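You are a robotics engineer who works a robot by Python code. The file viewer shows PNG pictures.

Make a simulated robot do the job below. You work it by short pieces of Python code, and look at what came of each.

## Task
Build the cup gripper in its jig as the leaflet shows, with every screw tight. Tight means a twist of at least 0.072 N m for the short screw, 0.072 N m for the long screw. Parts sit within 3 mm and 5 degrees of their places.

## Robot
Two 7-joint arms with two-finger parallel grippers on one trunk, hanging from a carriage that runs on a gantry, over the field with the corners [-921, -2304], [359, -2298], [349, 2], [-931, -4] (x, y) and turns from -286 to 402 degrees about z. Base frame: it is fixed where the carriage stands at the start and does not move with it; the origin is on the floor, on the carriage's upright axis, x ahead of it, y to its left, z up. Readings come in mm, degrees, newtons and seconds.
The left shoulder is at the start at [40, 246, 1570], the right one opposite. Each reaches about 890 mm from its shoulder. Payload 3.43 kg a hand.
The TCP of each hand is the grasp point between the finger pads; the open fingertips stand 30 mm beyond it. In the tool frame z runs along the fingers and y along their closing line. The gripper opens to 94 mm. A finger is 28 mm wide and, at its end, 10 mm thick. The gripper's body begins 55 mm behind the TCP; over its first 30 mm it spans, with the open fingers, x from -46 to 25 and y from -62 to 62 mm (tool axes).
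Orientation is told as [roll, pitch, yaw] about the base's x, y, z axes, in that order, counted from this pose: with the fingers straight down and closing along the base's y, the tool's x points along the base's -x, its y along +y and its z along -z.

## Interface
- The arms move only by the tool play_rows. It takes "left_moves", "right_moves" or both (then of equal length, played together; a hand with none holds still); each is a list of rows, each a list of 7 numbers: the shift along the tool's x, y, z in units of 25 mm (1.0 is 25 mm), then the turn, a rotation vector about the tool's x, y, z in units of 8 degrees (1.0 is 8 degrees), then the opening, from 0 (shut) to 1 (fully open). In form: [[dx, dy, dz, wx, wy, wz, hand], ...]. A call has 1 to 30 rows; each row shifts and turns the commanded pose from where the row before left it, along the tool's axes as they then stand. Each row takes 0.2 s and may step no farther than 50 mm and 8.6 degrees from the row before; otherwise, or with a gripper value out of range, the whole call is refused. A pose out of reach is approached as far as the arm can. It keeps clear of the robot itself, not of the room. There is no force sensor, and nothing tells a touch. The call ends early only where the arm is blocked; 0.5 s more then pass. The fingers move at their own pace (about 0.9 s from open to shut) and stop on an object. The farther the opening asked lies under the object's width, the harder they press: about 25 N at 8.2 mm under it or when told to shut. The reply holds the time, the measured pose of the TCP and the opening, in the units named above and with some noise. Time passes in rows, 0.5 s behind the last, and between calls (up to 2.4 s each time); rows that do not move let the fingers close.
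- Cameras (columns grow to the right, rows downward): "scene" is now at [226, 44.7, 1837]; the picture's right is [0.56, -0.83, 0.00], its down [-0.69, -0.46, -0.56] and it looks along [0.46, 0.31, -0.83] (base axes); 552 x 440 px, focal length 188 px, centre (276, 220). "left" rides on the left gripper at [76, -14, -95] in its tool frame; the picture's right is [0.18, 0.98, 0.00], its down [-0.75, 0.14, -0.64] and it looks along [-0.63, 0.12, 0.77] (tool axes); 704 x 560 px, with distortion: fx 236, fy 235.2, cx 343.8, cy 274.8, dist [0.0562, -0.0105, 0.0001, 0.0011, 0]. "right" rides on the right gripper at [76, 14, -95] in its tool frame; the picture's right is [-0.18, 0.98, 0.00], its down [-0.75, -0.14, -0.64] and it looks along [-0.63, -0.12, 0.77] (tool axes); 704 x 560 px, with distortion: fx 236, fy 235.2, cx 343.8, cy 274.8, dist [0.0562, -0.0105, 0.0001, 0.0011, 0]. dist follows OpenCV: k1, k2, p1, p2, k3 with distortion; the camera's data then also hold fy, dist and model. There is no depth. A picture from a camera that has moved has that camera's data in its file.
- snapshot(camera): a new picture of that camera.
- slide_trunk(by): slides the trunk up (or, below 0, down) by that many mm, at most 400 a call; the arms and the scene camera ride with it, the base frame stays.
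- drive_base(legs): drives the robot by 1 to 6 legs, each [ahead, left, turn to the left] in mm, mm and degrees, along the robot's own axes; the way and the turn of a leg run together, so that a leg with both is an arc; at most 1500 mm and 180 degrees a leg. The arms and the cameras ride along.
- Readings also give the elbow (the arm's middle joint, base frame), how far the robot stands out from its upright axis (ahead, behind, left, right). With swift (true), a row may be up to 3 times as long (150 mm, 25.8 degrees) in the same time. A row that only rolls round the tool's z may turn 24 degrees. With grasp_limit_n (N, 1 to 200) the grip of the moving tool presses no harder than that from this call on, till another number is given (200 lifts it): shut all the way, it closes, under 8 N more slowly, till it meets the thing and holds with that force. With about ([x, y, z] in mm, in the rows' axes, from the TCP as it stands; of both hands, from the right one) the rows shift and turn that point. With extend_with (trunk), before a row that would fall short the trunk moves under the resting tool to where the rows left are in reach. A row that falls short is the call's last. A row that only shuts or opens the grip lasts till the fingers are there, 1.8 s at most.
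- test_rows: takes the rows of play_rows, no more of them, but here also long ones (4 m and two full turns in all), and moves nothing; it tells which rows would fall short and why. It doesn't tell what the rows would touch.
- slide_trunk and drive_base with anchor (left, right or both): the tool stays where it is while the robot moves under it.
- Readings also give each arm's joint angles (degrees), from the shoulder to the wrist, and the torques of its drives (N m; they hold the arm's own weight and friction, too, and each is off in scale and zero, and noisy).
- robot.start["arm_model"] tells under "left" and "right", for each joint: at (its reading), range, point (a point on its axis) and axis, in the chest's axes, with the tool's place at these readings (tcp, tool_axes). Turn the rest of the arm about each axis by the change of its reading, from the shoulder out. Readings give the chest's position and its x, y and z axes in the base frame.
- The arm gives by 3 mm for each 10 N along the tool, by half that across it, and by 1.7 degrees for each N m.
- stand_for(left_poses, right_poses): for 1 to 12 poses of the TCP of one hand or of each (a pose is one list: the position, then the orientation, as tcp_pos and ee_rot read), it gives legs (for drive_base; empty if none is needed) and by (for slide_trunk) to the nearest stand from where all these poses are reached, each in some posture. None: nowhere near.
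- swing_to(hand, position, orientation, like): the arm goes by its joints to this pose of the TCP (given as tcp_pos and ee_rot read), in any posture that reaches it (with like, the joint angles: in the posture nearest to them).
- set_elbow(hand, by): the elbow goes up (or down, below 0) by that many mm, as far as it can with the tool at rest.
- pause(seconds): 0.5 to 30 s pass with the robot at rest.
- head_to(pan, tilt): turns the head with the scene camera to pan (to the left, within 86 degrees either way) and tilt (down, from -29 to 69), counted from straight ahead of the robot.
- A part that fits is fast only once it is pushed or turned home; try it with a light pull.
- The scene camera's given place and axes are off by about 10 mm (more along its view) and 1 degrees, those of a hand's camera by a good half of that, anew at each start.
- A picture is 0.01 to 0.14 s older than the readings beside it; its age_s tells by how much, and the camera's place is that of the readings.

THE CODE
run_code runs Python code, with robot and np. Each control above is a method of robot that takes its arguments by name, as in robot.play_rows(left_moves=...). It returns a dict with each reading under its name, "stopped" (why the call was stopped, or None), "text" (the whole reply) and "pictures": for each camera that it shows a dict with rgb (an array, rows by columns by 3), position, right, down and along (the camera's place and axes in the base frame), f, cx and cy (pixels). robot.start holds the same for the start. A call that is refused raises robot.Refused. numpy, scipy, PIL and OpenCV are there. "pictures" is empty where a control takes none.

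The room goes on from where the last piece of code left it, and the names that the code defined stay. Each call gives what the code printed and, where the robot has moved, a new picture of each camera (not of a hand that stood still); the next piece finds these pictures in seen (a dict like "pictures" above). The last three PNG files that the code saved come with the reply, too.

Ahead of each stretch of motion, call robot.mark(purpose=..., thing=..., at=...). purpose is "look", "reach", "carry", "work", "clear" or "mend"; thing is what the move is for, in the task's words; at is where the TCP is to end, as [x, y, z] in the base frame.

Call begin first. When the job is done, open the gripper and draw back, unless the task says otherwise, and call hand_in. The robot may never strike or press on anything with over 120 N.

Request:
begin()

```text
The code runs in /workdir/runs/start0.
time_s: 0.0
left_tcp_pos: [238.0, 312.0, 1103.9]
left_ee_rot: [0.0, 0.1, 0.0]
left_finger_gap: 93.6
left_joint angles: [-31.8, -4.3, 10.6, 131.2, 12.0, -99.4, -23.0]
left_joint torques: [-0.06, 0.98, 0.54, 10.56, -0.04, 0.01, 0.05]
left_elbow: [-112.8, 228.4, 1264.7]
right_tcp_pos: [386.9, 68.8, 1141.4]
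right_ee_rot: [-0.1, 0.0, 0.0]
right_finger_gap: 94.1
right_joint angles: [12.7, -7.8, -45.9, 93.4, 12.2, -108.2, 34.7]
right_joint torques: [11.88, -11.65, 0.55, 6.7, 0.0, -0.03, -0.09]
right_elbow: [135.1, -176.9, 1252.3]
trunk travel left (down, up): [-723.0, 58.0]
robot x, y, heading: [-3.3, 0.6, -0.0]
stands out: [440.0, 182.0, 374.0, 311.0]
chest position: [0.0, 0.6, 1569.3]
chest axes: [[1.0, 0.0, 0.0], [0.0, 1.0, 0.0], [0.0, 0.0, 1.0]]
head pan, tilt: [34.1, 55.9]
at 0 s; pictures: scene, right, left
```

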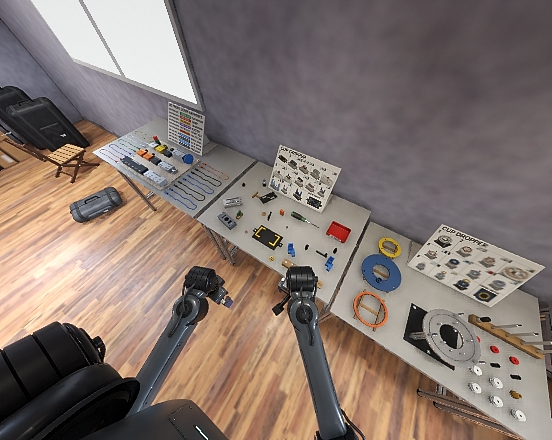

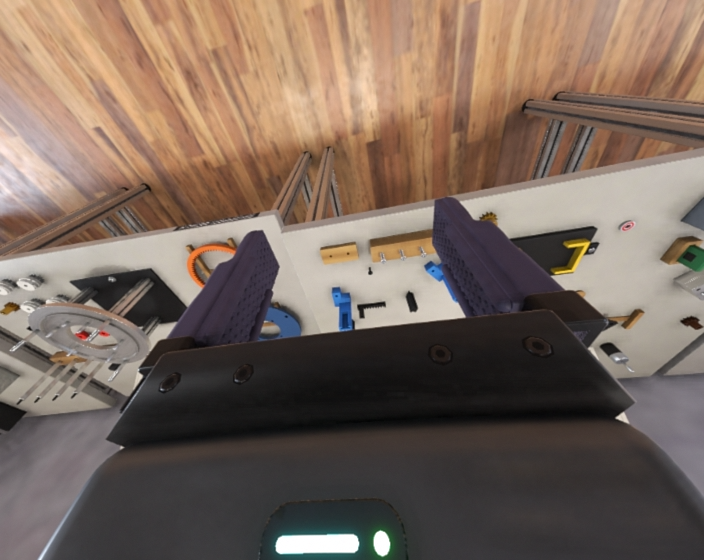

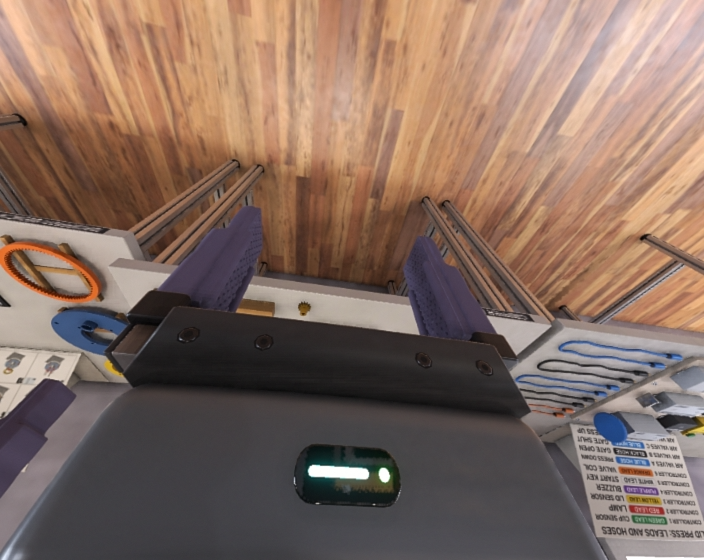

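```python
import json, os
from PIL import Image
s=robot.start
for k,v in s.items():
    if k not in('pictures','text'): print(k,v)
for c,p in s['pictures'].items():
    print(c,{k:(v if k!='rgb' else v.shape) for k,v in p.items()})
print(os.getcwd(), os.listdir('.'))
im=Image.fromarray(s['pictures']['scene']['rgb']).crop((190,130,380,320)).resize((1140,1140),Image.BICUBIC); im.save('a.png')
print([m for m in dir(robot) if not m.startswith('_')])
```

```text
stopped None
time_s 0.0
left_tcp_pos [238.0, 312.0, 1103.9]
left_ee_rot [0.0, 0.1, 0.0]
left_finger_gap 93.6
left_joint angles [-31.8, -4.3, 10.6, 131.2, 12.0, -99.4, -23.0]
left_joint torques [-0.06, 0.98, 0.54, 10.56, -0.04, 0.01, 0.05]
left_elbow [-112.8, 228.4, 1264.7]
right_tcp_pos [386.9, 68.8, 1141.4]
right_ee_rot [-0.1, 0.0, 0.0]
right_finger_gap 94.1
right_joint angles [12.7, -7.8, -45.9, 93.4, 12.2, -108.2, 34.7]
right_joint torques [11.88, -11.65, 0.55, 6.7, 0.0, -0.03, -0.09]
right_elbow [135.1, -176.9, 1252.3]
trunk travel left (down, up) [-723.0, 58.0]
robot x, y, heading [-3.3, 0.6, -0.0]
stands out [440.0, 182.0, 374.0, 311.0]
chest position [0.0, 0.6, 1569.3]
chest axes [[1.0, 0.0, 0.0], [0.0, 1.0, 0.0], [0.0, 0.0, 1.0]]
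head pan, tilt [34.1, 55.9]
arm_model {'left': {'at': [-31.79, -4.31, 10.56, 131.17, 11.97, -99.37, -23.04], 'range': [[-66.0, 170.0], [-23.0, 147.0], [-147.0, 147.0], [2.0, 144.0], [-84.0, 84.0], [-115.0, 115.0], [-172.0, 172.0]], 'point': [[40.0, 173.2, 0.0], [40.0, 246.2, 0.0], [-13.4, 238.5, -86.1], [-112.1, 226.4, -303.7], [167.0, 281.4, -289.5], [237.9, 311.6, -276.7], [237.9, 311.6, -331.7]], 'axis': [[0.0, -1.0, 0.0], [0.85, 0.0, -0.5268], [0.5253, 0.0751, 0.8476], [0.1947, -0.9803, -0.0338], [-0.1499, -0.0638, 0.9866], [0.3916, -0.9202, 0.0], [0.0, 0.0, 1.0]], 'slides': [False, False, False, False, False, False, False], 'tcp': [237.9, 311.6, -466.7], 'tool_axes': [[-1.0, -0.0001, 0.0], [-0.0001, 1.0, 0.0], [0.0, 0.0, -1.0]]}, 'right': {'at': [12.74, -7.81, -45.86, 93.38, 12.18, -108.19, 34.67], 'range': [[-66.0, 170.0], [-23.0, 147.0], [-147.0, 147.0], [2.0, 144.0], [-84.0, 84.0], [-115.0, 115.0], [-172.0, 172.0]], 'point': [[40.0, -173.2, 0.0], [40.0, -246.2, 0.0], [62.2, -232.4, -98.2], [134.6, -177.9, -319.6], [324.8, 26.3, -262.9], [385.9, 68.5, -238.5], [385.9, 68.5, -293.5]], 'axis': [[0.0, -1.0, 0.0], [-0.9754, 0.0, -0.2205], [0.2185, 0.1359, -0.9663], [0.7208, -0.69, 0.0659], [0.2569, 0.1776, -0.95], [0.5688, -0.8225, 0.0], [0.0002, 0.0001, -1.0]], 'slides': [False, False, False, False, False, False, False], 'tcp': [385.9, 68.5, -428.5], 'tool_axes': [[-1.0, 0.0, -0.0002], [0.0, 1.0, 0.0001], [0.0002, 0.0001, -1.0]]}}
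scene {'position': array([ 226. ,   44.7, 1837. ]), 'right': array([ 0.5609, -0.8279,  0.    ]), 'down': array([-0.6853, -0.4643, -0.5611]), 'along': array([ 0.4645,  0.3147, -0.8277]), 'f': 187.9, 'cx': 276.0, 'cy': 220.0, 'age_s': 0.044, 'rgb': (440, 552, 3)}
right {'position': array([ 309.9,   84. , 1235.6]), 'right': array([ 1.837e-01,  9.830e-01, -1.000e-04]), 'down': array([ 0.7543, -0.1409,  0.6412]), 'along': array([ 0.6304, -0.1179, -0.7673]), 'f': 236.0, 'cx': 343.8, 'cy': 274.8, 'fy': 235.2, 'dist': array([ 0.0562, -0.0105,  0.0001,  0.0011,  0.    ]), 'model': 'radial', 'age_s': 0.036, 'rgb': (560, 704, 3)}
left {'position': array([ 160.7,  296.9, 1197.7]), 'right': array([-0.1839,  0.983 , -0.0014]), 'down': array([0.7544, 0.142 , 0.6409]), 'along': array([ 0.6302,  0.1169, -0.7676]), 'f': 236.0, 'cx': 343.8, 'cy': 274.8, 'fy': 235.2, 'dist': array([ 0.0562, -0.0105,  0.0001,  0.0011,  0.    ]), 'model': 'radial', 'age_s': 0.049, 'rgb': (560, 704, 3)}
/workdir/runs/start0 ['now.json', '.link', '.new', '.mark', '.shown', 'printed.txt', 'pics']
['Refused', 'start']
at 0 s; pictures: a.png
```

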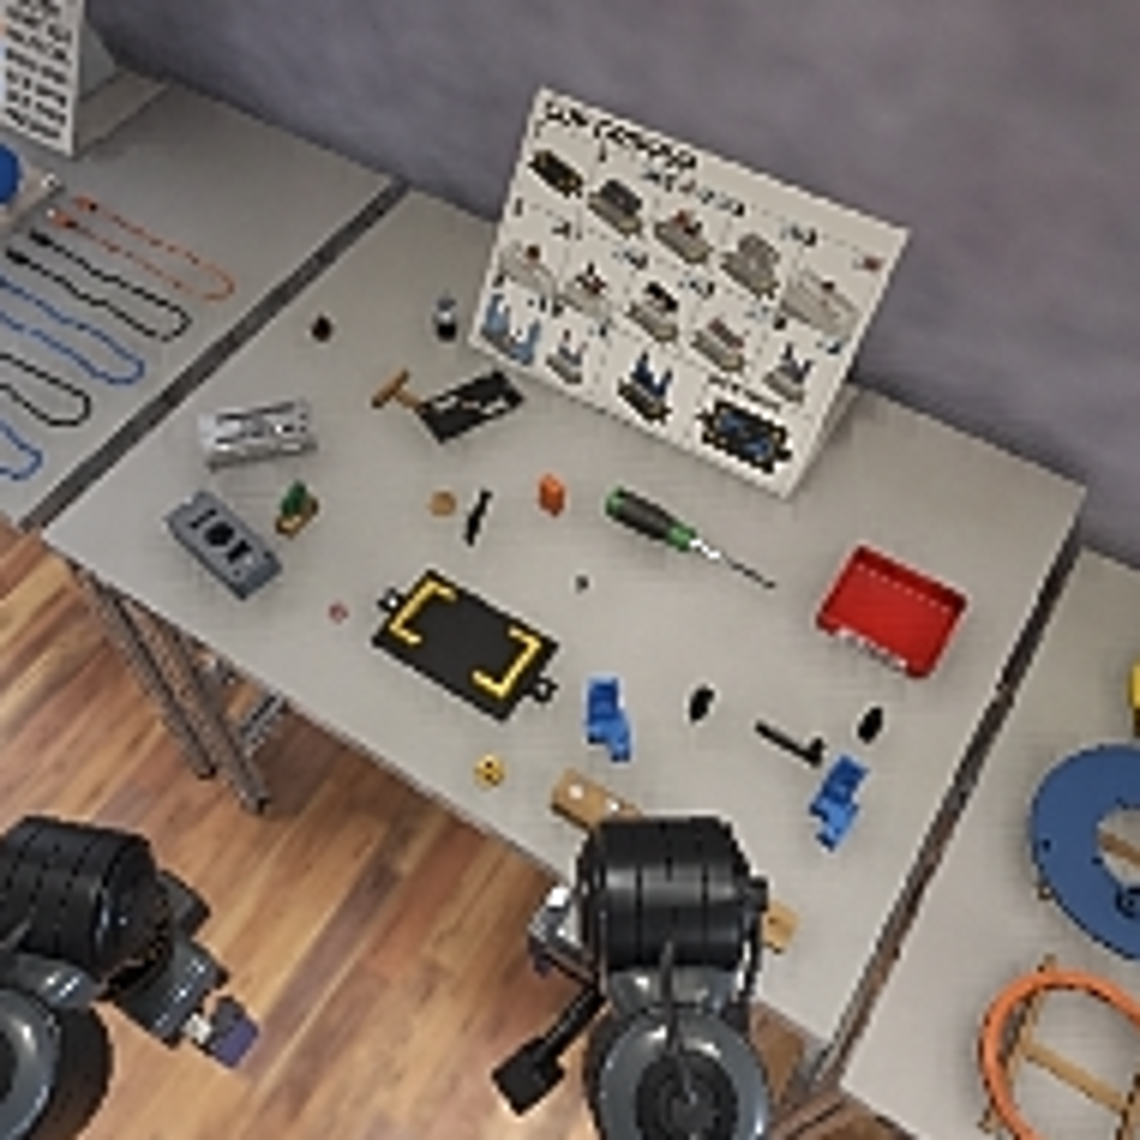

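```python
lib = r'''
import numpy as np, cv2
from PIL import Image, ImageDraw
from scipy.spatial.transform import Rotation as Rot
R0=np.diag([-1.,1.,-1.])
def rpy2R(rpy): return Rot.from_euler('xyz',rpy,degrees=True).as_matrix()@R0
def R2rpy(R): return Rot.from_matrix(R@R0.T).as_euler('xyz',degrees=True)
def Kof(p): return np.array([[p['f'],0,p['cx']],[0,p.get('fy',p['f']),p['cy']],[0,0,1.]])
def Cof(p): 
    M=np.array([p['right'],p['down'],p['along']],float).T
    u,s,vt=np.linalg.svd(M); return u@vt
def ray(p,uv):
    d=np.array(p.get('dist',np.zeros(5)),float)
    n=cv2.undistortPointsIter(np.array([[uv]],float),Kof(p),d,None,None,(3,50,1e-9))[0,0]
    v=Cof(p)@np.array([n[0],n[1],1.]); return np.array(p['position'],float),v/np.linalg.norm(v)
def onz(p,uv,z):
    o,v=ray(p,uv); return o+v*(z-o[2])/v[2]
def proj(p,X):
    X=np.atleast_2d(np.array(X,float)); c=(X-p['position'])@Cof(p)
    d=np.array(p.get('dist',np.zeros(5)),float)
    x=c[:,0]/c[:,2];y=c[:,1]/c[:,2];r2=x*x+y*y
    k=1+d[0]*r2+d[1]*r2*r2
    xd=x*k+2*d[2]*x*y+d[3]*(r2+2*x*x); yd=y*k+d[2]*(r2+2*y*y)+2*d[3]*x*y
    return np.stack([xd*p['f']+p['cx'],yd*p.get('fy',p['f'])+p['cy']],1)
def tri(obs):
    A=np.zeros((3,3));b=np.zeros(3)
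    for p,uv in obs:
        o,v=ray(p,uv);M=np.eye(3)-np.outer(v,v);A+=M;b+=M@o
    X=np.linalg.solve(A,b)
    return X,[np.round(proj(p,X)[0]-uv,1) for p,uv in obs]
def crop(p,box,sc=4,name='a.png',grid=True,pts=None,gamma=1.0):
    rgb=p['rgb'] if isinstance(p,dict) else p
    x0,y0,x1,y1=box
    M=np.array([[1/sc,0,x0],[0,1/sc,y0]])
    a=cv2.warpAffine(rgb,M,(int((x1-x0)*sc),int((y1-y0)*sc)),flags=cv2.INTER_CUBIC|cv2.WARP_INVERSE_MAP)
    if gamma!=1: a=(255*(a/255.)**gamma).astype(np.uint8)
    im=Image.fromarray(a);d=ImageDraw.Draw(im)
    if grid:
        st=10 if sc>=5 else (20 if sc>=2.5 else 50)
        for x in range(int(np.ceil(x0/st))*st,int(x1),st):
            d.line([((x-x0)*sc,0),((x-x0)*sc,8)],fill=(255,255,0));d.text(((x-x0)*sc+2,8),str(x),fill=(255,255,0))
        for y in range(int(np.ceil(y0/st))*st,int(y1),st):
            d.line([(0,(y-y0)*sc),(8,(y-y0)*sc)],fill=(255,255,0));d.text((10,(y-y0)*sc-4),str(y),fill=(255,255,0))
    if pts is not None:
        for u,v in pts:
            x=(u-x0)*sc;y=(v-y0)*sc
            d.line([(x-5,y),(x+5,y)],fill=(255,0,255));d.line([(x,y-5),(x,y+5)],fill=(255,0,255))
    if name: im.save(name)
    return im
def planeview(p,O,U,V,w,h,sc):
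    # image col -> U, row -> V, origin O at top-left
    jj,ii=np.meshgrid(np.arange(int(w*sc)),np.arange(int(h*sc)))
    X=np.array(O,float)+jj.reshape(-1,1)/sc*np.array(U,float)+ii.reshape(-1,1)/sc*np.array(V,float)
    uv=proj(p,X).astype(np.float32)
    c=(X-p['position'])@Cof(p); bad=(c[:,2]<=0)|((c[:,0]**2+c[:,1]**2)>4.2*c[:,2]**2)
    uv[bad]=-100
    return cv2.remap(p['rgb'],uv[:,0].reshape(ii.shape),uv[:,1].reshape(ii.shape),cv2.INTER_CUBIC)
def top(p,xr,yr,z,sc=4,name='a.png',st=10,pts=None,gamma=1.0,lines=False):
    # top view: up = +x, left = +y
    a=planeview(p,[xr[1],yr[1],z],[0,-1,0],[-1,0,0],yr[1]-yr[0],xr[1]-xr[0],sc)
    if gamma!=1: a=(255*(a/255.)**gamma).astype(np.uint8)
    im=Image.fromarray(a);d=ImageDraw.Draw(im,'RGBA')
    for y in range(int(np.ceil(yr[0]/st))*st,int(yr[1])+1,st):
        c=(yr[1]-y)*sc; d.line([(c,0),(c,8)],fill=(255,255,0));d.text((c+2,8),str(y),fill=(255,255,0))
        if lines: d.line([(c,0),(c,a.shape[0])],fill=(255,255,0,60))
    for x in range(int(np.ceil(xr[0]/st))*st,int(xr[1])+1,st):
        r=(xr[1]-x)*sc; d.line([(0,r),(8,r)],fill=(255,255,0));d.text((10,r-4),str(x),fill=(255,255,0))
        if lines: d.line([(0,r),(a.shape[1],r)],fill=(255,255,0,60))
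    if pts is not None:
        for q in pts:
            x=(yr[1]-q[1])*sc;y=(xr[1]-q[0])*sc
            d.line([(x-5,y),(x+5,y)],fill=(255,0,255));d.line([(x,y-5),(x,y+5)],fill=(255,0,255))
    if name: im.save(name)
    return im
'''
open('lib.py','w').write(lib); exec(lib)
np.set_printoptions(precision=2,suppress=True,linewidth=160)
P0=robot.start['pictures']
sc=P0['scene'];r=P0['right'];l=P0['left']
print(tri([(sc,(271.4,258.3)),(r,(488,219)),(l,(304,308))]))
print(tri([(sc,(246.3,231.7)),(r,(628,226))]))
print(tri([(sc,(306.8,247)),(r,(411,301))]))
crop(r,(290,180,704,400),3,'a.png'); crop(l,(0,200,400,420),3,'b.png')
```

```text
(array([543.02, 288.03, 862.82]), [array([0.3, 1.2]), array([-0.5,  1.7]), array([2.4, 1.2])])
(array([603.46, 518.28, 857.41]), [array([-0.2,  0.1]), array([-0.6,  0.5])])
(array([715.41, 162.65, 866.75]), [array([0.3, 0.1]), array([ 0.9, -0.2])])
at 0 s; pictures: a.png, b.png
```

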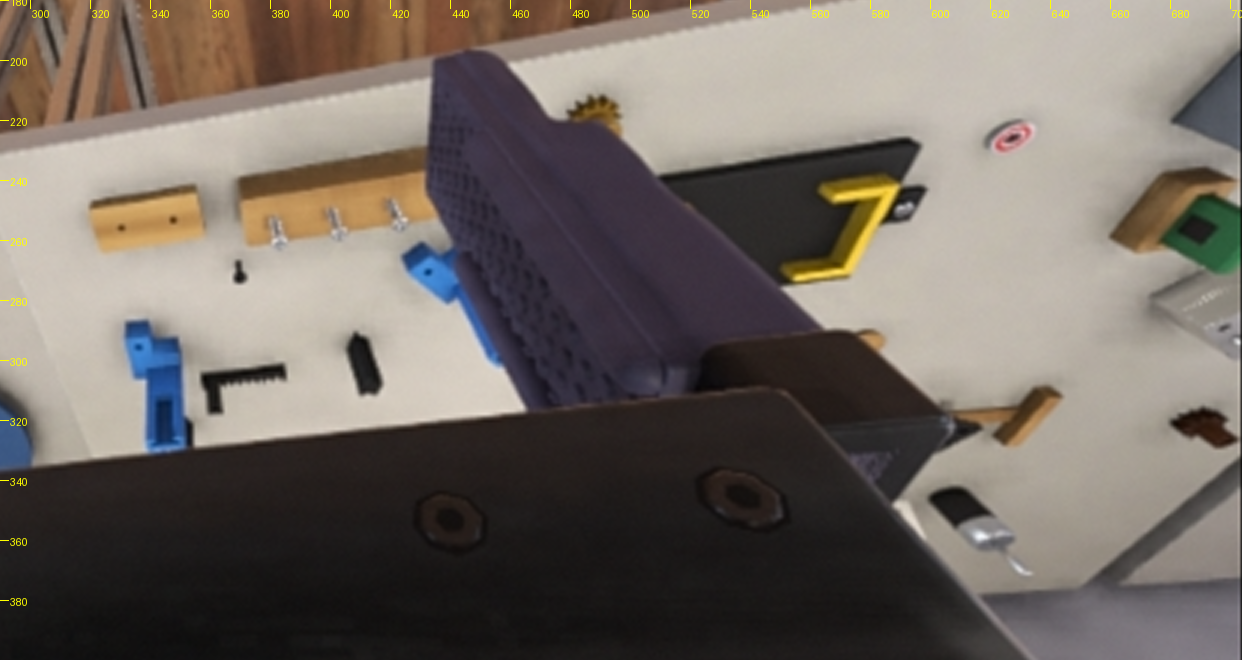

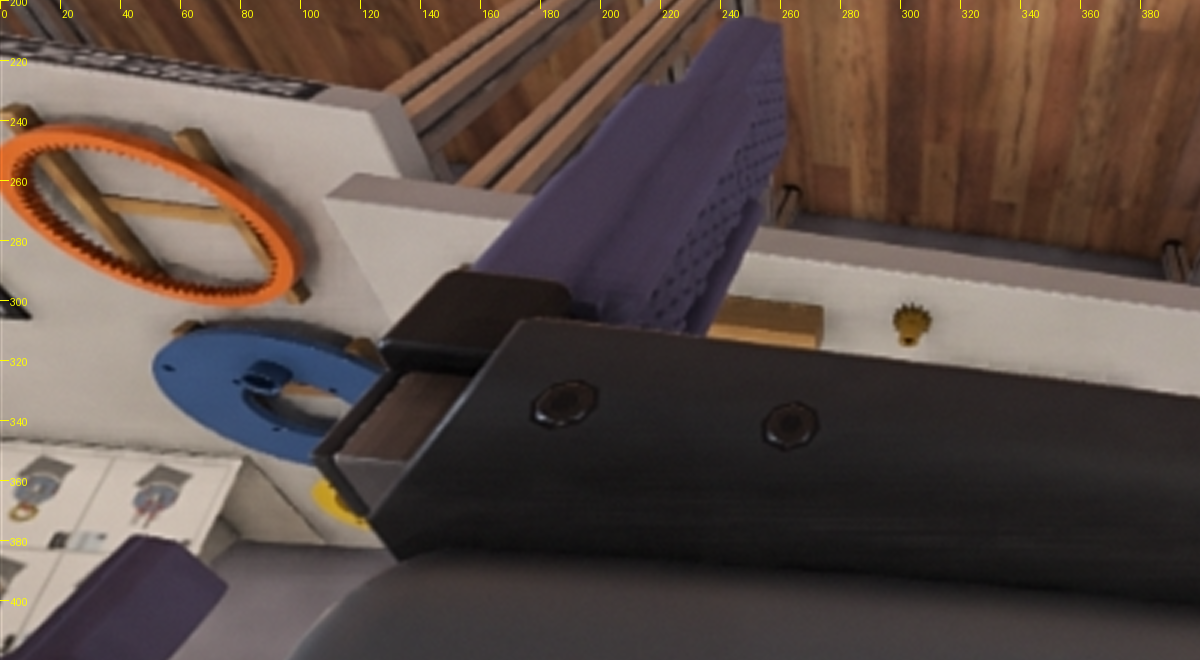

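```python
top(sc,(450,1200),(-150,950),858,1.1,'a.png',st=50)
for uv in [(268,187.3),(321.3,212.8),(197,218.8),(330,310),(370.5,211),(258,162)]:
    print(uv,onz(sc,uv,858))
for uv in [(280.2,144.8),(341.3,168.5)]:
    for z in (1050,1100,1150): print(uv,onz(sc,uv,z))
print(robot.stand_for(left_poses=[[600,400,900,0,0,0],[850,750,900,0,0,0],[550,650,900,0,0,0]],right_poses=[[600,400,900,0,0,0],[700,0,900,0,0,0],[550,50,900,0,0,0]]))
```

```text
(268, 187.3) [976.77 622.31 858.  ]
(321.3, 212.8) [986.13 206.09 858.  ]
(197, 218.8) [502.86 835.52 858.  ]
(330, 310) [491.6  -85.29 858.  ]
(370.5, 211) [1178.79  -52.38  858.  ]
(258, 162) [1156.79  848.37  858.  ]
(280.2, 144.8) [1206.26  673.6  1050.  ]
(280.2, 144.8) [1143.98  633.65 1100.  ]
(280.2, 144.8) [1081.7   593.69 1150.  ]
(341.3, 168.5) [1215.37  224.83 1050.  ]
(341.3, 168.5) [1152.52  213.38 1100.  ]
(341.3, 168.5) [1089.66  201.94 1150.  ]
{'stopped': None, 'text': 'legs: None\nby: None', 'legs': None, 'by': None, 'pictures': {}}
at 0 s; pictures: scene, a.png
```

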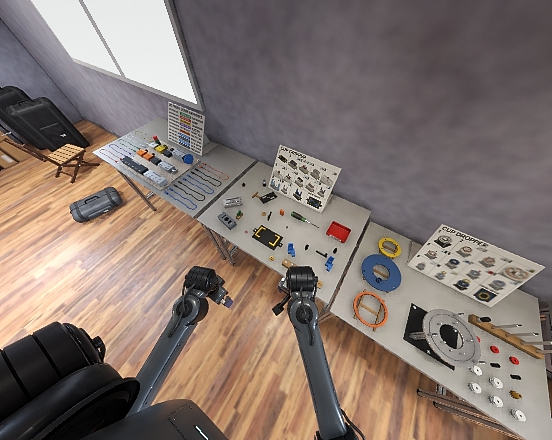

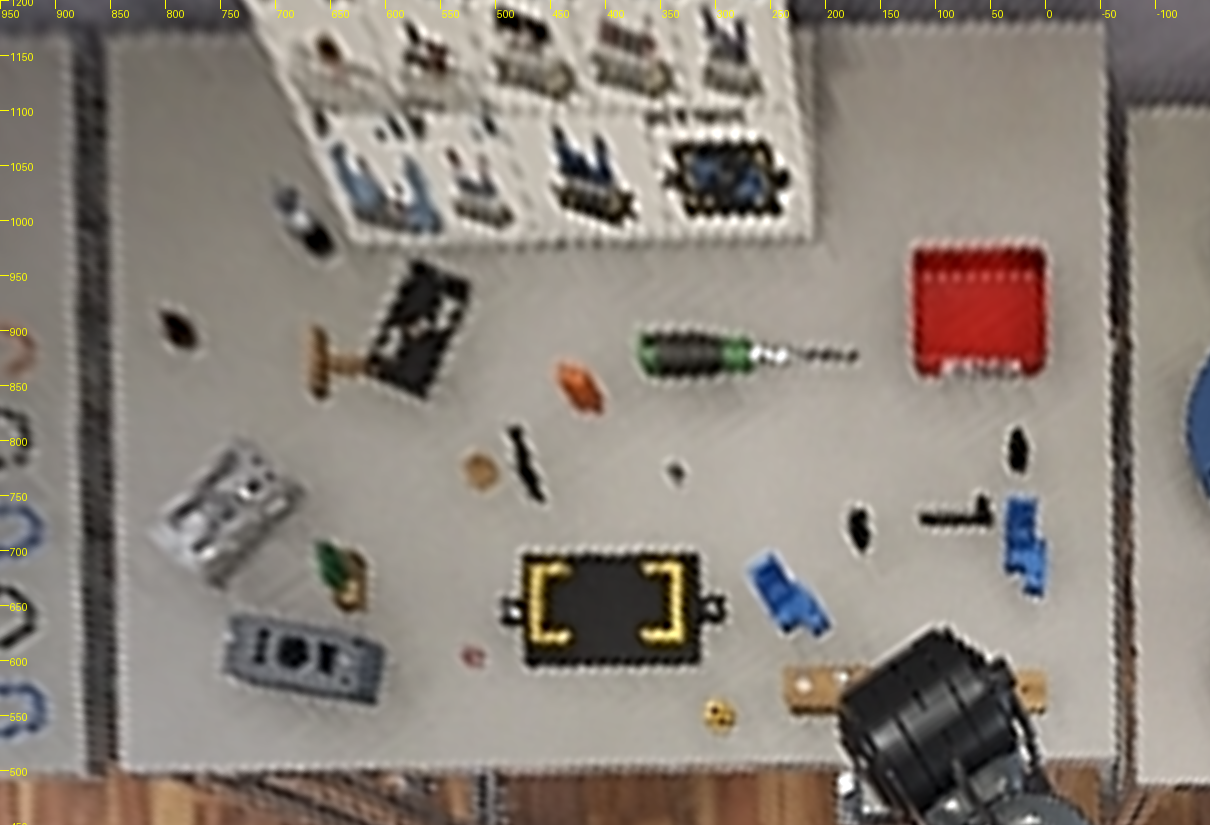

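```python
lib2=r'''
from scipy.optimize import least_squares
AM=robot.start['arm_model']
def fk(hand,q,full=False):
    m=AM[hand];R=np.eye(3);t=np.zeros(3);pts=[]
    for i in range(7):
        a=np.array(m['axis'][i]);a=a/np.linalg.norm(a);p=np.array(m['point'][i])
        pts.append(R@p+t)
        Ri=Rot.from_rotvec(a*np.radians(q[i]-m['at'][i])).as_matrix()
        t=R@(p-Ri@p)+t;R=R@Ri
    P=R@np.array(m['tcp'])+t;Rt=R@np.array(m['tool_axes']).T
    return (P,Rt,np.array(pts)) if full else (P,Rt)
def Rz(a): return Rot.from_euler('z',a,degrees=True).as_matrix()
def Ry(a): return Rot.from_euler('y',a,degrees=True).as_matrix()
def Rx(a): return Rot.from_euler('x',a,degrees=True).as_matrix()
def ik(hand,P,R,stand,q0=None,w=0.02):
    x,y,z,h=stand;C=Rz(h);Pl=C.T@(np.array(P,float)-[x,y,z]);Rl=C.T@R
    m=AM[hand];lo,hi=np.array(m['range']).T
    q0=np.array(m['at']) if q0 is None else np.array(q0,float)
    q0=np.clip(q0,lo+2.1,hi-2.1)
    def f(q):
        p,r=fk(hand,q)
        return np.r_[p-Pl,Rot.from_matrix(r@Rl.T).as_rotvec()*200,w*(q-q0)]
    s=least_squares(f,q0,bounds=(lo+2,hi-2),max_nfev=60)
    return s.x,np.linalg.norm(s.fun[:6])
'''
open('lib2.py','w').write(lib2); exec(lib2)
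pts={'jig':(645,395),'hous':(600,670),'cover':(740,740),'pcb':(680,640),'motor':(980,665),'gearB':(900,790),'plate':(890,575),'orange':(845,420),'sd':(880,315),'blue2':(705,20),'scr':(570,60),'blk':(790,25),'gear':(545,290)}
for stand in [(349,0,1300,0),(349,0,1300,-20),(349,0,1300,20),(349,0,1300,40)]:
    for hand in ('left','right'):
        print(stand,hand,{k:int(ik(hand,[*v,880],rpy2R([0,0,stand[3]]),stand)[1]) for k,v in pts.items()})
for P in ([645,395,880],[600,670,880],[740,740,900],[980,665,900],[900,790,880]):
    print(P,robot.stand_for(left_poses=[P+[0,0,0]])['text'])
print(robot.stand_for(left_poses=[[645,395,900,0,0,0]],right_poses=[[645,395,900,0,0,0]])['text'])
```

```text
(349, 0, 1300, 0) left {'jig': 0, 'hous': 0, 'cover': 0, 'pcb': 0, 'motor': 42, 'gearB': 58, 'plate': 0, 'orange': 0, 'sd': 0, 'blue2': 0, 'scr': 0, 'blk': 0, 'gear': 0}
(349, 0, 1300, 0) right {'jig': 117, 'hous': 316, 'cover': 389, 'pcb': 298, 'motor': 383, 'gearB': 463, 'plate': 286, 'orange': 164, 'sd': 108, 'blue2': 0, 'scr': 0, 'blk': 0, 'gear': 32}
(349, 0, 1300, -20) left {'jig': 0, 'hous': 0, 'cover': 0, 'pcb': 0, 'motor': 9, 'gearB': 36, 'plate': 0, 'orange': 0, 'sd': 0, 'blue2': 0, 'scr': 0, 'blk': 0, 'gear': 24}
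(349, 0, 1300, -20) right {'jig': 156, 'hous': 349, 'cover': 449, 'pcb': 349, 'motor': 474, 'gearB': 546, 'plate': 368, 'orange': 238, 'sd': 183, 'blue2': 0, 'scr': 0, 'blk': 4, 'gear': 58}
(349, 0, 1300, 20) left {'jig': 0, 'hous': 0, 'cover': 0, 'pcb': 0, 'motor': 96, 'gearB': 105, 'plate': 6, 'orange': 0, 'sd': 0, 'blue2': 0, 'scr': 0, 'blk': 0, 'gear': 0}
(349, 0, 1300, 20) right {'jig': 64, 'hous': 244, 'cover': 301, 'pcb': 219, 'motor': 291, 'gearB': 366, 'plate': 198, 'orange': 84, 'sd': 23, 'blue2': 0, 'scr': 0, 'blk': 0, 'gear': 0}
(349, 0, 1300, 40) left {'jig': 0, 'hous': 0, 'cover': 53, 'pcb': 0, 'motor': 162, 'gearB': 167, 'plate': 68, 'orange': 0, 'sd': 16, 'blue2': 0, 'scr': 0, 'blk': 46, 'gear': 0}
(349, 0, 1300, 40) right {'jig': 0, 'hous': 161, 'cover': 212, 'pcb': 135, 'motor': 206, 'gearB': 277, 'plate': 112, 'orange': 0, 'sd': 0, 'blue2': 0, 'scr': 0, 'blk': 0, 'gear': 0}
[645, 395, 880] legs: [[150.0, 0.0, 0.0]]
by: -200.0
[600, 670, 880] legs: [[225.0, 0.0, 0.0]]
by: -400.0
[740, 740, 900] legs: [[345.6, -0.1, 0.0], [0.0, 0.0, -15.0]]
by: -400.0
[980, 665, 900] legs: None
by: None
[900, 790, 880] legs: None
by: None
legs: [[345.6, -0.1, 0.0], [0.0, 0.0, 60.0]]
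by: -400.0
at 0 s; pictures: scene
```

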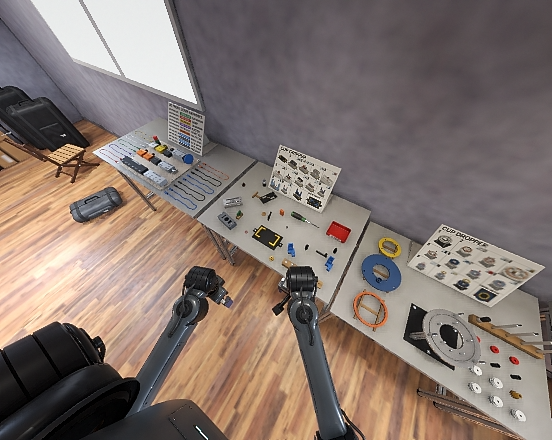

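```python
LOG=[]
def rd(r,hand=None):
    global last
    last=r
    print('stopped',r['stopped'],'t',r.get('time_s'))
    for h in (['left','right'] if hand is None else [hand]):
        print(h,r[h+'_tcp_pos'],r[h+'_ee_rot'],'gap',r[h+'_finger_gap'],'q',r[h+'_joint angles'])
    print('base',r['robot x, y, heading'],'chest',r['chest position'])
robot.mark(purpose='reach',thing='bench with the cup gripper parts',at=[583,312,1104])
r=robot.drive_base(legs=[[345,0,0]]); rd(r); print(r['text'])
```

```text
stopped None t 2.3
left [574.3, 312.4, 1102.6] [0.0, 0.1, 0.0] gap 93.6 q [-31.8, -4.3, 10.6, 131.2, 12.0, -99.4, -23.0]
right [721.5, 68.5, 1141.8] [-0.1, 0.0, 0.0] gap 94.1 q [12.7, -7.8, -45.9, 93.4, 12.2, -108.2, 34.7]
base [337.5, -1.9, 0.0] chest [335.0, -0.2, 1569.9]
time_s: 2.3
left_tcp_pos: [574.3, 312.4, 1102.6]
left_ee_rot: [0.0, 0.1, 0.0]
left_finger_gap: 93.6
left_joint angles: [-31.8, -4.3, 10.6, 131.2, 12.0, -99.4, -23.0]
left_joint torques: [-0.27, 0.33, 0.69, 10.92, 0.02, 0.13, 0.01]
left_elbow: [222.3, 227.7, 1268.3]
right_tcp_pos: [721.5, 68.5, 1141.8]
right_ee_rot: [-0.1, 0.0, 0.0]
right_finger_gap: 94.1
right_joint angles: [12.7, -7.8, -45.9, 93.4, 12.2, -108.2, 34.7]
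right_joint torques: [11.93, -11.04, 0.4, 7.03, 0.03, 0.05, -0.08]
right_elbow: [470.2, -177.9, 1247.7]
trunk travel left (down, up): [-723.0, 58.0]
robot x, y, heading: [337.5, -1.9, 0.0]
stands out: [439.0, 183.0, 374.0, 311.0]
chest position: [335.0, -0.2, 1569.9]
chest axes: [[1.0, 0.0, -0.0002], [0.0, 1.0, 0.0], [0.0002, 0.0, 1.0]]
head pan, tilt: [34.1, 55.9]
at 2 s; pictures: scene, right, left
```

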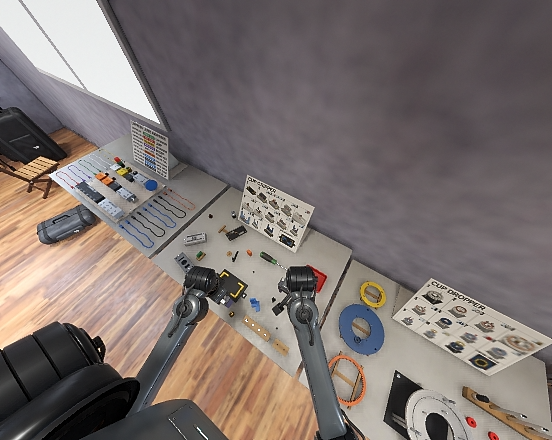

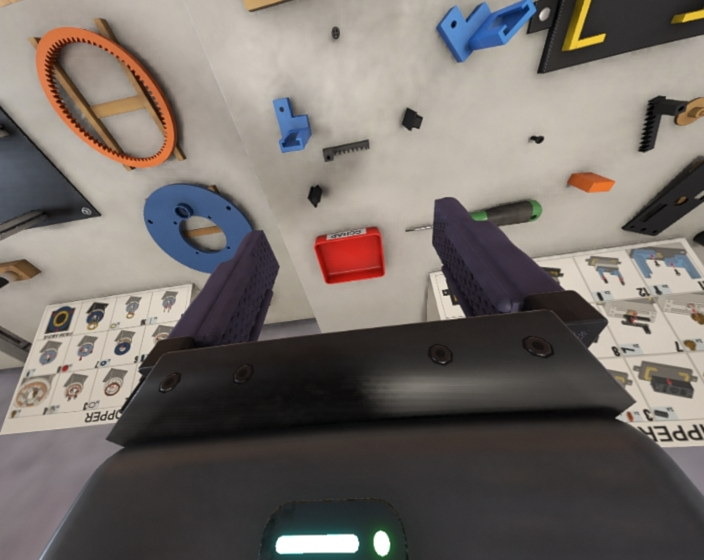

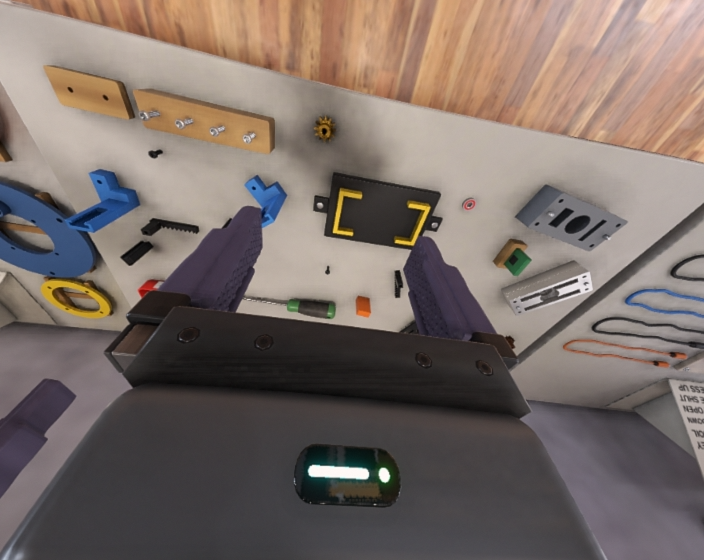

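```python
DB={'s0':P0['scene'],'r0':P0['right'],'l0':P0['left'],'s1':seen['scene'],'r1':seen['right'],'l1':seen['left']}
rs=[robot.snapshot(camera='left') for i in range(6)]
print(rs[0]['text']); print(rs[0].keys())
for q in rs: print(q.get('time_s'),q.get('left_tcp_pos'),q.get('left_ee_rot'),q['pictures']['left']['position'],q['pictures']['left']['along'])
a=np.array([q['pictures']['left']['rgb'] for q in rs]).astype(float)
print(a.std(0).mean())
m=a.mean(0).astype(np.uint8)
crop(m,(20,40,370,290),3.5,'a.png');crop(m,(300,130,650,360),3.5,'b.png')
crop(seen['right'],(230,0,704,330),2.7,'c.png')
```

```text
taken
dict_keys(['stopped', 'text', 'taken', 'pictures'])
None None None [ 496.4  295.8 1199. ] [ 0.63  0.12 -0.77]
None None None [ 496.4  295.8 1199. ] [ 0.63  0.12 -0.77]
None None None [ 496.4  295.8 1199. ] [ 0.63  0.12 -0.77]
None None None [ 496.4  295.8 1199. ] [ 0.63  0.12 -0.77]
None None None [ 496.4  295.8 1199. ] [ 0.63  0.12 -0.77]
None None None [ 496.4  295.8 1199. ] [ 0.63  0.12 -0.77]
6.69605708960373
at 2 s; pictures: a.png, b.png, c.png
```

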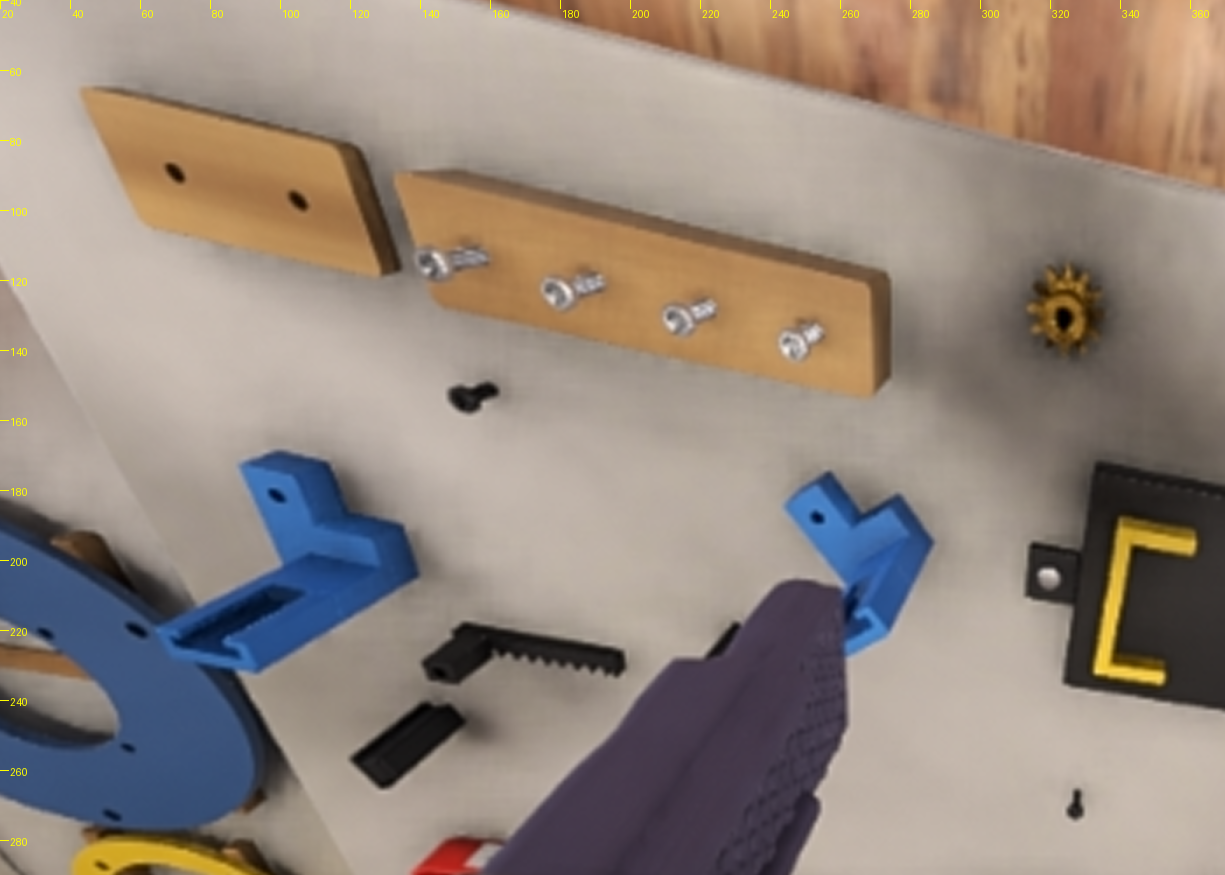

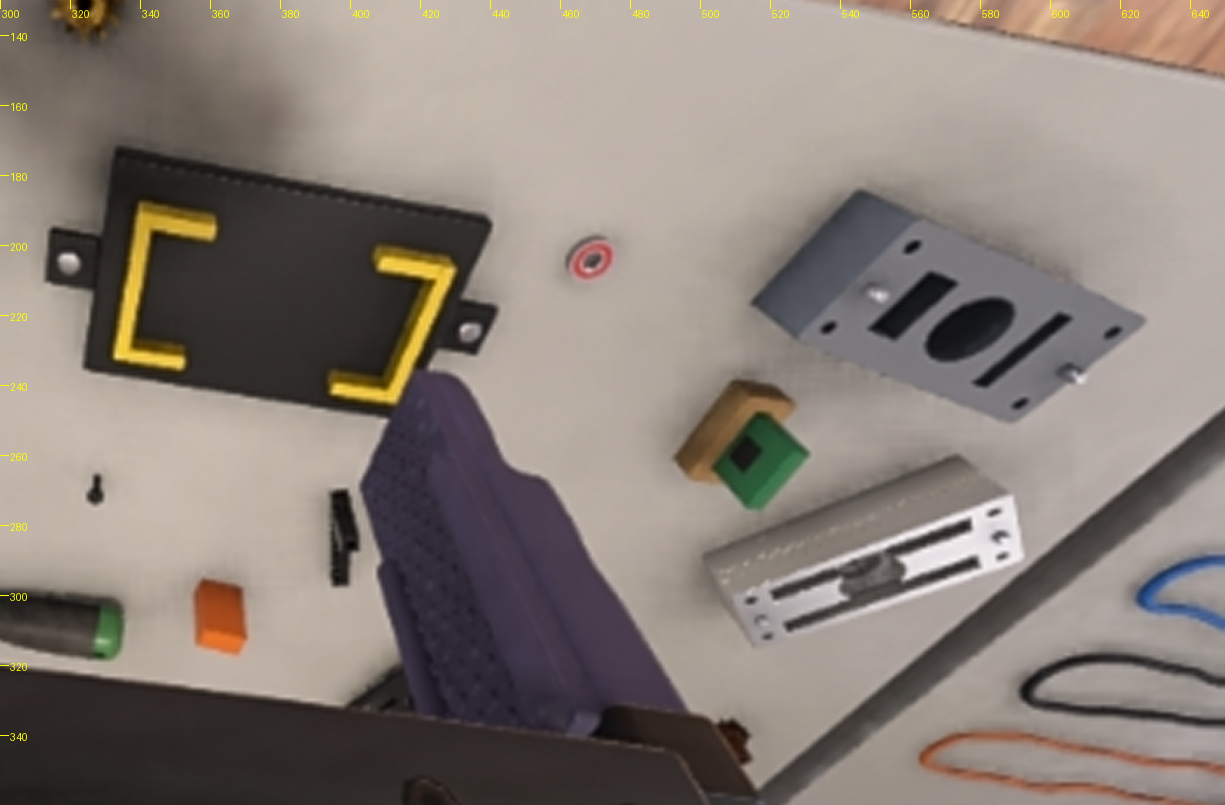

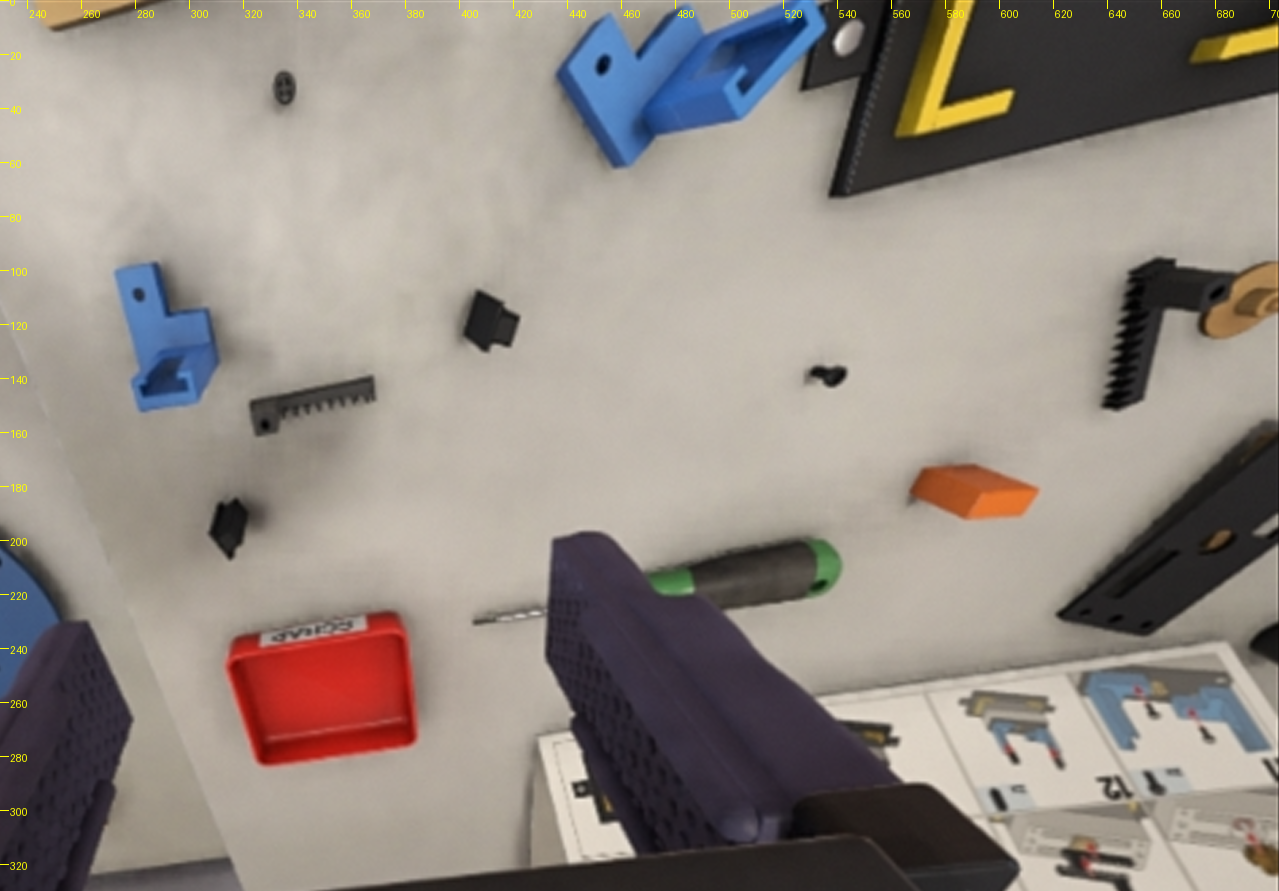

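```python
lib3=r'''
from scipy.spatial.transform import Slerp
from scipy.ndimage import gaussian_filter1d
def meas(r,h): return np.array(r[h+'_tcp_pos'],float),rpy2R(r[h+'_ee_rot'])
def plan(P0_,R0_,g0,wps,v=46,w=7.8,smooth=0.0,ease=True):
    # wps: dicts/tuples (P,R,gap_mm or None[,v]); returns list of (P,R,g)
    Ps=[np.array(P0_,float)];Rs=[R0_];gs=[g0];ts=[0.]
    for wp in wps:
        P,R,g=wp[:3]; vv=wp[3] if len(wp)>3 else v; ww=wp[4] if len(wp)>4 else w
        P=Ps[-1] if P is None else np.array(P,float);R=Rs[-1] if R is None else R;g=gs[-1] if g is None else g
        a=np.degrees(Rot.from_matrix(R@Rs[-1].T).magnitude())
        ts.append(ts[-1]+max(np.linalg.norm(P-Ps[-1])/vv,a/ww,1e-3));Ps.append(P);Rs.append(R);gs.append(g)
    ts=np.array(ts);T=ts[-1];Ps=np.array(Ps);sl=Slerp(ts,Rot.from_matrix(np.array(Rs)))
    if ease and T>1.5:
        n=int(np.ceil(T+1)); st=np.ones(n);st[0]=st[-1]=0.5
    else:
        n=max(1,int(np.ceil(T-1e-6))); st=np.ones(n)
    tt=np.cumsum(st)/st.sum()*T; tt[-1]=T
    def pos(t): return np.array([np.interp(t,ts,Ps[:,k]) for k in range(3)])
    out=[]
    for t in tt:
        s=min(smooth,t,T-t)
        p=np.mean([pos(t+d) for d in np.linspace(-s,s,9)],0) if s>0 else pos(t)
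        out.append((p,sl(min(t,T)).as_matrix(),float(np.interp(t,ts,gs))))
    return out
def torows(P,R,seq):
    rows=[]
    for p,r,g in seq:
        d=R.T@(p-P)/25.; wv=np.degrees(Rot.from_matrix(R.T@r).as_rotvec())/8.
        rows.append([float(x) for x in (*d,*wv,min(1,max(0,g/94.)))]);P,R=p,r
    return rows
def sync(h,r=None):
    r=r or last; P,R=meas(r,h); CMD[h]=[P,R,CMD[h][2] if h in CMD else 94.]
def report(r,h):
    P,R=meas(r,h);c=CMD[h]
    e=np.degrees(Rot.from_matrix(R@c[1].T).as_rotvec())
    print(f"{h} t={r['time_s']} stop={r['stopped']} P={P} rpy={r[h+'_ee_rot']} gap={r[h+'_finger_gap']} dP={P-c[0]} dR={e}\n   q={r[h+'_joint angles']} tq={r[h+'_joint torques']} chestz={r['chest position'][2]}")
def playseq(h,seq,quiet=False,**kw):
    global last
    for i in range(0,len(seq),30):
        s=seq[i:i+30]
        rows=torows(CMD[h][0],CMD[h][1],s)
        r=robot.play_rows(**{h+'_moves':rows},**kw); last=r
        CMD[h]=[s[-1][0].copy(),s[-1][1].copy(),s[-1][2]]
        HIST.append((h,CMD[h][0].copy(),CMD[h][1].copy(),{k:v for k,v in r.items() if k!='pictures'}))
        if r['stopped']:
            print('STOPPED',r['text']);report(r,h);raise RuntimeError('stopped')
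    if not quiet: report(r,h)
    return r
def go(h,wps,v=46,w=7.8,smooth=1.0,hold=0,ease=True,quiet=False,**kw):
    seq=plan(*CMD[h],wps,v,w,smooth,ease); seq+= [seq[-1]]*hold
    return playseq(h,seq,quiet,**kw)
def test(h,wps,**kw):
    seq=plan(*CMD[h],wps,smooth=1.0,**kw); n=len(seq)
    if n>30: seq=[seq[i] for i in np.linspace(0,n-1,30).round().astype(int)]
    r=robot.test_rows(**{h+'_moves':torows(CMD[h][0],CMD[h][1],seq)}); print(n,'rows:',r['text']); return r
def snap(cam,key=None,n=4):
    ps=[robot.snapshot(camera=cam)['pictures'][cam] for i in range(n)]
    p=dict(ps[-1]); p['rgb']=np.mean([q['rgb'] for q in ps],0).round().astype(np.uint8)
    if cam in CMD: p['cmd']=(CMD[cam][0].copy(),CMD[cam][1].copy()); p['meas']=meas(last,cam); p['cam']=cam; p['q']=last[cam+'_joint angles']; p['gap']=last[cam+'_finger_gap']
    if key: DB[key]=p
    return p
def stand(): 
    return (*last['chest position'],last['robot x, y, heading'][2])
'''
open('lib3.py','w').write(lib3); exec(lib3)
CMD={};HIST=[]
CMD['left']=[np.array([574.0,311.6,1103.2]),rpy2R([0,0,0]),94.]
CMD['right']=[np.array([721.7,68.5,1141.5]),rpy2R([0,0,0]),94.]
s1=DB['s1']
for a,b in [((280.2,144.8),(247.3,174.5)),((341.3,168.5),(314.7,206.5)),((268,187.3),(237.7,219)),((321.3,212.8),(295.5,252.5))]:
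    print(tri([(DB['s0'],a),(s1,b)]))
print(onz(DB['r1'],(429.5,272),858),onz(DB['r1'],(683,238),858))
# successive snapshot differences
print([q['pictures']['left']['rgb'].mean() for q in rs], np.abs(a0:=rs[0]['pictures']['left']['rgb'].astype(float)-rs[1]['pictures']['left']['rgb']).mean())
Rl=rpy2R([0,-50,0]); print(Rl)
cam=np.array([865,410,1115.]); Pl=cam-Rl@np.array([76,-14,-95]);print(Pl)
test('left',[(Pl,Rl,None)])
```

```text
(array([1138.03,  629.99, 1104.91]), [array([-0., -0.]), array([0., 0.])])
(array([1148.53,  211.45, 1102.92]), [array([0.2, 0.1]), array([-0.2, -0.1])])
(array([988.42, 630.92, 842.6 ]), [array([0., 0.]), array([-0., -0.])])
(array([994.65, 205.81, 846.75]), [array([0.3, 0.2]), array([-0.3, -0.2])])
[982.46 200.49 858.  ] [984.27 621.12 858.  ]
[np.float64(108.89846793831168), np.float64(107.75899198457792), np.float64(125.4666962594697), np.float64(107.23673227813853), np.float64(118.88854758522727), np.float64(114.34966940611471)] 1.3149156182359307
[[-0.64  0.    0.77]
 [ 0.    1.    0.  ]
 [-0.77  0.   -0.64]]
[ 986.63  424.   1112.15]
11 rows: left hand would fall short: row 5, 6, 7, 8, 9, 10, 11 (row 5: the arm would meet the robot's body; short by 20.0 mm and 3.0 degrees; another posture of the arm reaches the last pose; with extend_with the robot looks for a place from which the rows are in reach)
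at 2 s; pictures: scene
```

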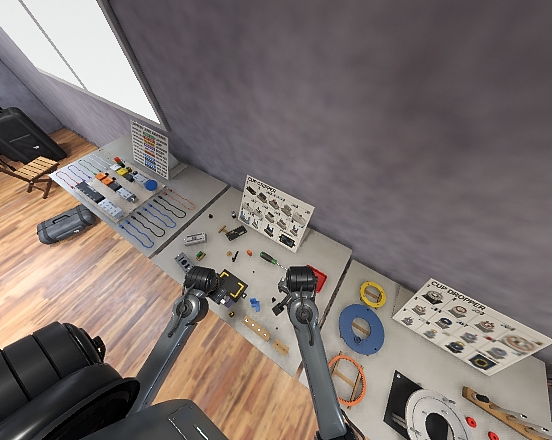

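```python
def campose(cam,rpy,h='left'):
    R=rpy2R(rpy); return np.array(cam,float)-R@np.array([76,-14 if h=='left' else 14,-95]),R
for cam,rpy in [((865,410,1115),(0,-50,0)),((865,480,1115),(0,-50,0)),((865,520,1115),(0,-50,0)),((865,410,1150),(0,-45,0)),((865,410,1115),(0,-50,-15))]:
    P,R=campose(cam,rpy); print(cam,rpy,P)
    test('left',[(P,R,None)])
    test('left',[((750,480,1150),rpy2R([0,-20,0]),None),(P,R,None)])
    print(ik('left',P,R,stand()))
```

```text
(865, 410, 1115) (0, -50, 0) [ 986.63  424.   1112.15]
11 rows: left hand would fall short: row 5, 6, 7, 8, 9, 10, 11 (row 5: the arm would meet the robot's body; short by 20.0 mm and 3.0 degrees; another posture of the arm reaches the last pose; with extend_with the robot looks for a place from which the rows are in reach)
12 rows: left hand would fall short: row 8 (row 8: the arm would meet the robot's body; short by 10.0 mm and 1.0 degrees; another posture of the arm reaches the last pose; with extend_with the robot looks for a place from which the rows are in reach)
(array([ 21.66,  -0.53,  35.25,  71.31, -22.24, -45.07, -15.91]), np.float64(0.021043377077507416))
(865, 480, 1115) (0, -50, 0) [ 986.63  494.   1112.15]
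11 rows: left hand would fall short: row 5, 6, 7, 8, 9, 10, 11 (row 5: the arm would meet the robot's body; short by 22.0 mm and 3.0 degrees; another posture of the arm reaches the last pose; with extend_with the robot looks for a place from which the rows are in reach)
12 rows: every row is in reach
(array([ 27.09,   5.28,  43.65,  62.01, -27.74, -44.85, -19.9 ]), np.float64(0.025405376554869383))
(865, 520, 1115) (0, -50, 0) [ 986.63  534.   1112.15]
12 rows: left hand would fall short: row 5, 6, 7, 8, 9, 10, 11, 12 (row 5: the arm would meet the robot's body; short by 8.0 mm and 1.0 degrees; another posture of the arm reaches the last pose; with extend_with the robot looks for a place from which the rows are in reach)
12 rows: every row is in reach
(array([ 30.79,   9.34,  48.19,  54.85, -29.17, -44.53, -24.07]), np.float64(0.02919029593222662))
(865, 410, 1150) (0, -45, 0) [ 985.92  424.   1136.56]
11 rows: left hand would fall short: row 6, 7, 8, 9, 10, 11 (row 6: the arm would meet the robot's body; short by 39.0 mm and 4.0 degrees; another posture of the arm reaches the last pose; with extend_with the robot looks for a place from which the rows are in reach)
12 rows: every row is in reach
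(array([ 24.35,  -2.73,  36.49,  75.28, -17.93, -55.61, -20.42]), np.float64(0.01918813471163091))
(865, 410, 1115) (0, -50, -15) [ 986.11  392.04 1112.15]
11 rows: left hand would fall short: row 5, 6, 7, 8, 9, 10, 11 (row 5: the arm would meet the robot's body; short by 30.0 mm and 4.0 degrees; another posture of the arm reaches the last pose; with extend_with the robot looks for a place from which the rows are in reach)
12 rows: left hand would fall short: row 8 (row 8: the arm would meet the robot's body; short by 12.0 mm and 2.0 degrees; another posture of the arm reaches the last pose; with extend_with the robot looks for a place from which the rows are in reach)
(array([ 26.27,  -2.1 ,  44.55,  67.04, -37.63, -51.1 , -24.16]), np.float64(0.02586691930143478))
at 2 s; pictures: scene
```

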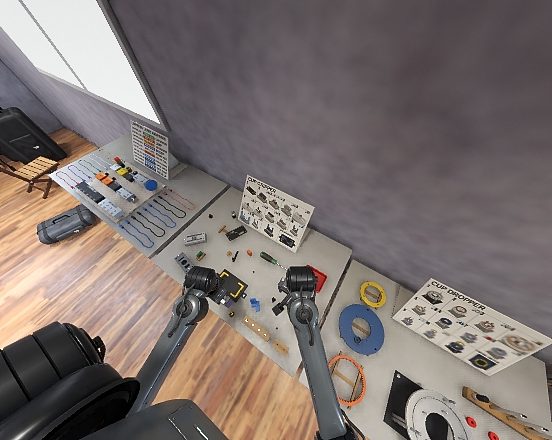

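```python
last=r
snap('left','l1'); snap('right','r1')
P,R=campose((865,500,1120),(0,-50,0))
robot.mark(purpose='look',thing='leaflet',at=P.tolist())
go('left',[((760,500,1130),rpy2R([0,-18,0]),None)]); p=snap('left','l2')
go('left',[(P,R,None)]); p=snap('left','l3')
LO=np.array([1141,627,1104.]); LU=np.array([0.005,-1,0.]); LV=np.array([984-1141,0,858-1104.]); LV/=np.linalg.norm(LV)
Image.fromarray(planeview(p,LO-10*LU-10*LV,LU,LV,440,320,3.2)).save('b.png')
Image.fromarray(DB['l2']['rgb'][::-1,::-1]).resize((1408,1120),Image.BICUBIC).save('a.png')
```

```text
left t=4.3 stop=None P=[ 760.1  499.8 1131.6] rpy=[-0.2, -17.9, -0.1] gap=93.6 dP=[ 0.1 -0.2  1.6] dR=[-0.19  0.1  -0.16]
   q=[11.5, -5.3, 44.2, 102.3, 12.1, -94.2, -56.5] tq=[9.22, 6.68, -1.82, 10.78, -0.46, 0.38, 0.06] chestz=1569.9
left t=6.6 stop=None P=[ 983.5  513.4 1116.8] rpy=[-0.1, -49.9, 0.2] gap=93.6 dP=[-3.13 -0.6  -0.35] dR=[-0.06  0.1   0.12]
   q=[43.3, -5.7, 73.0, 63.5, -8.2, -55.7, -66.1] tq=[16.59, 6.51, -5.18, 7.8, -1.66, 0.34, 0.05] chestz=1569.8
at 7 s; pictures: scene, left, b.png, a.png
```

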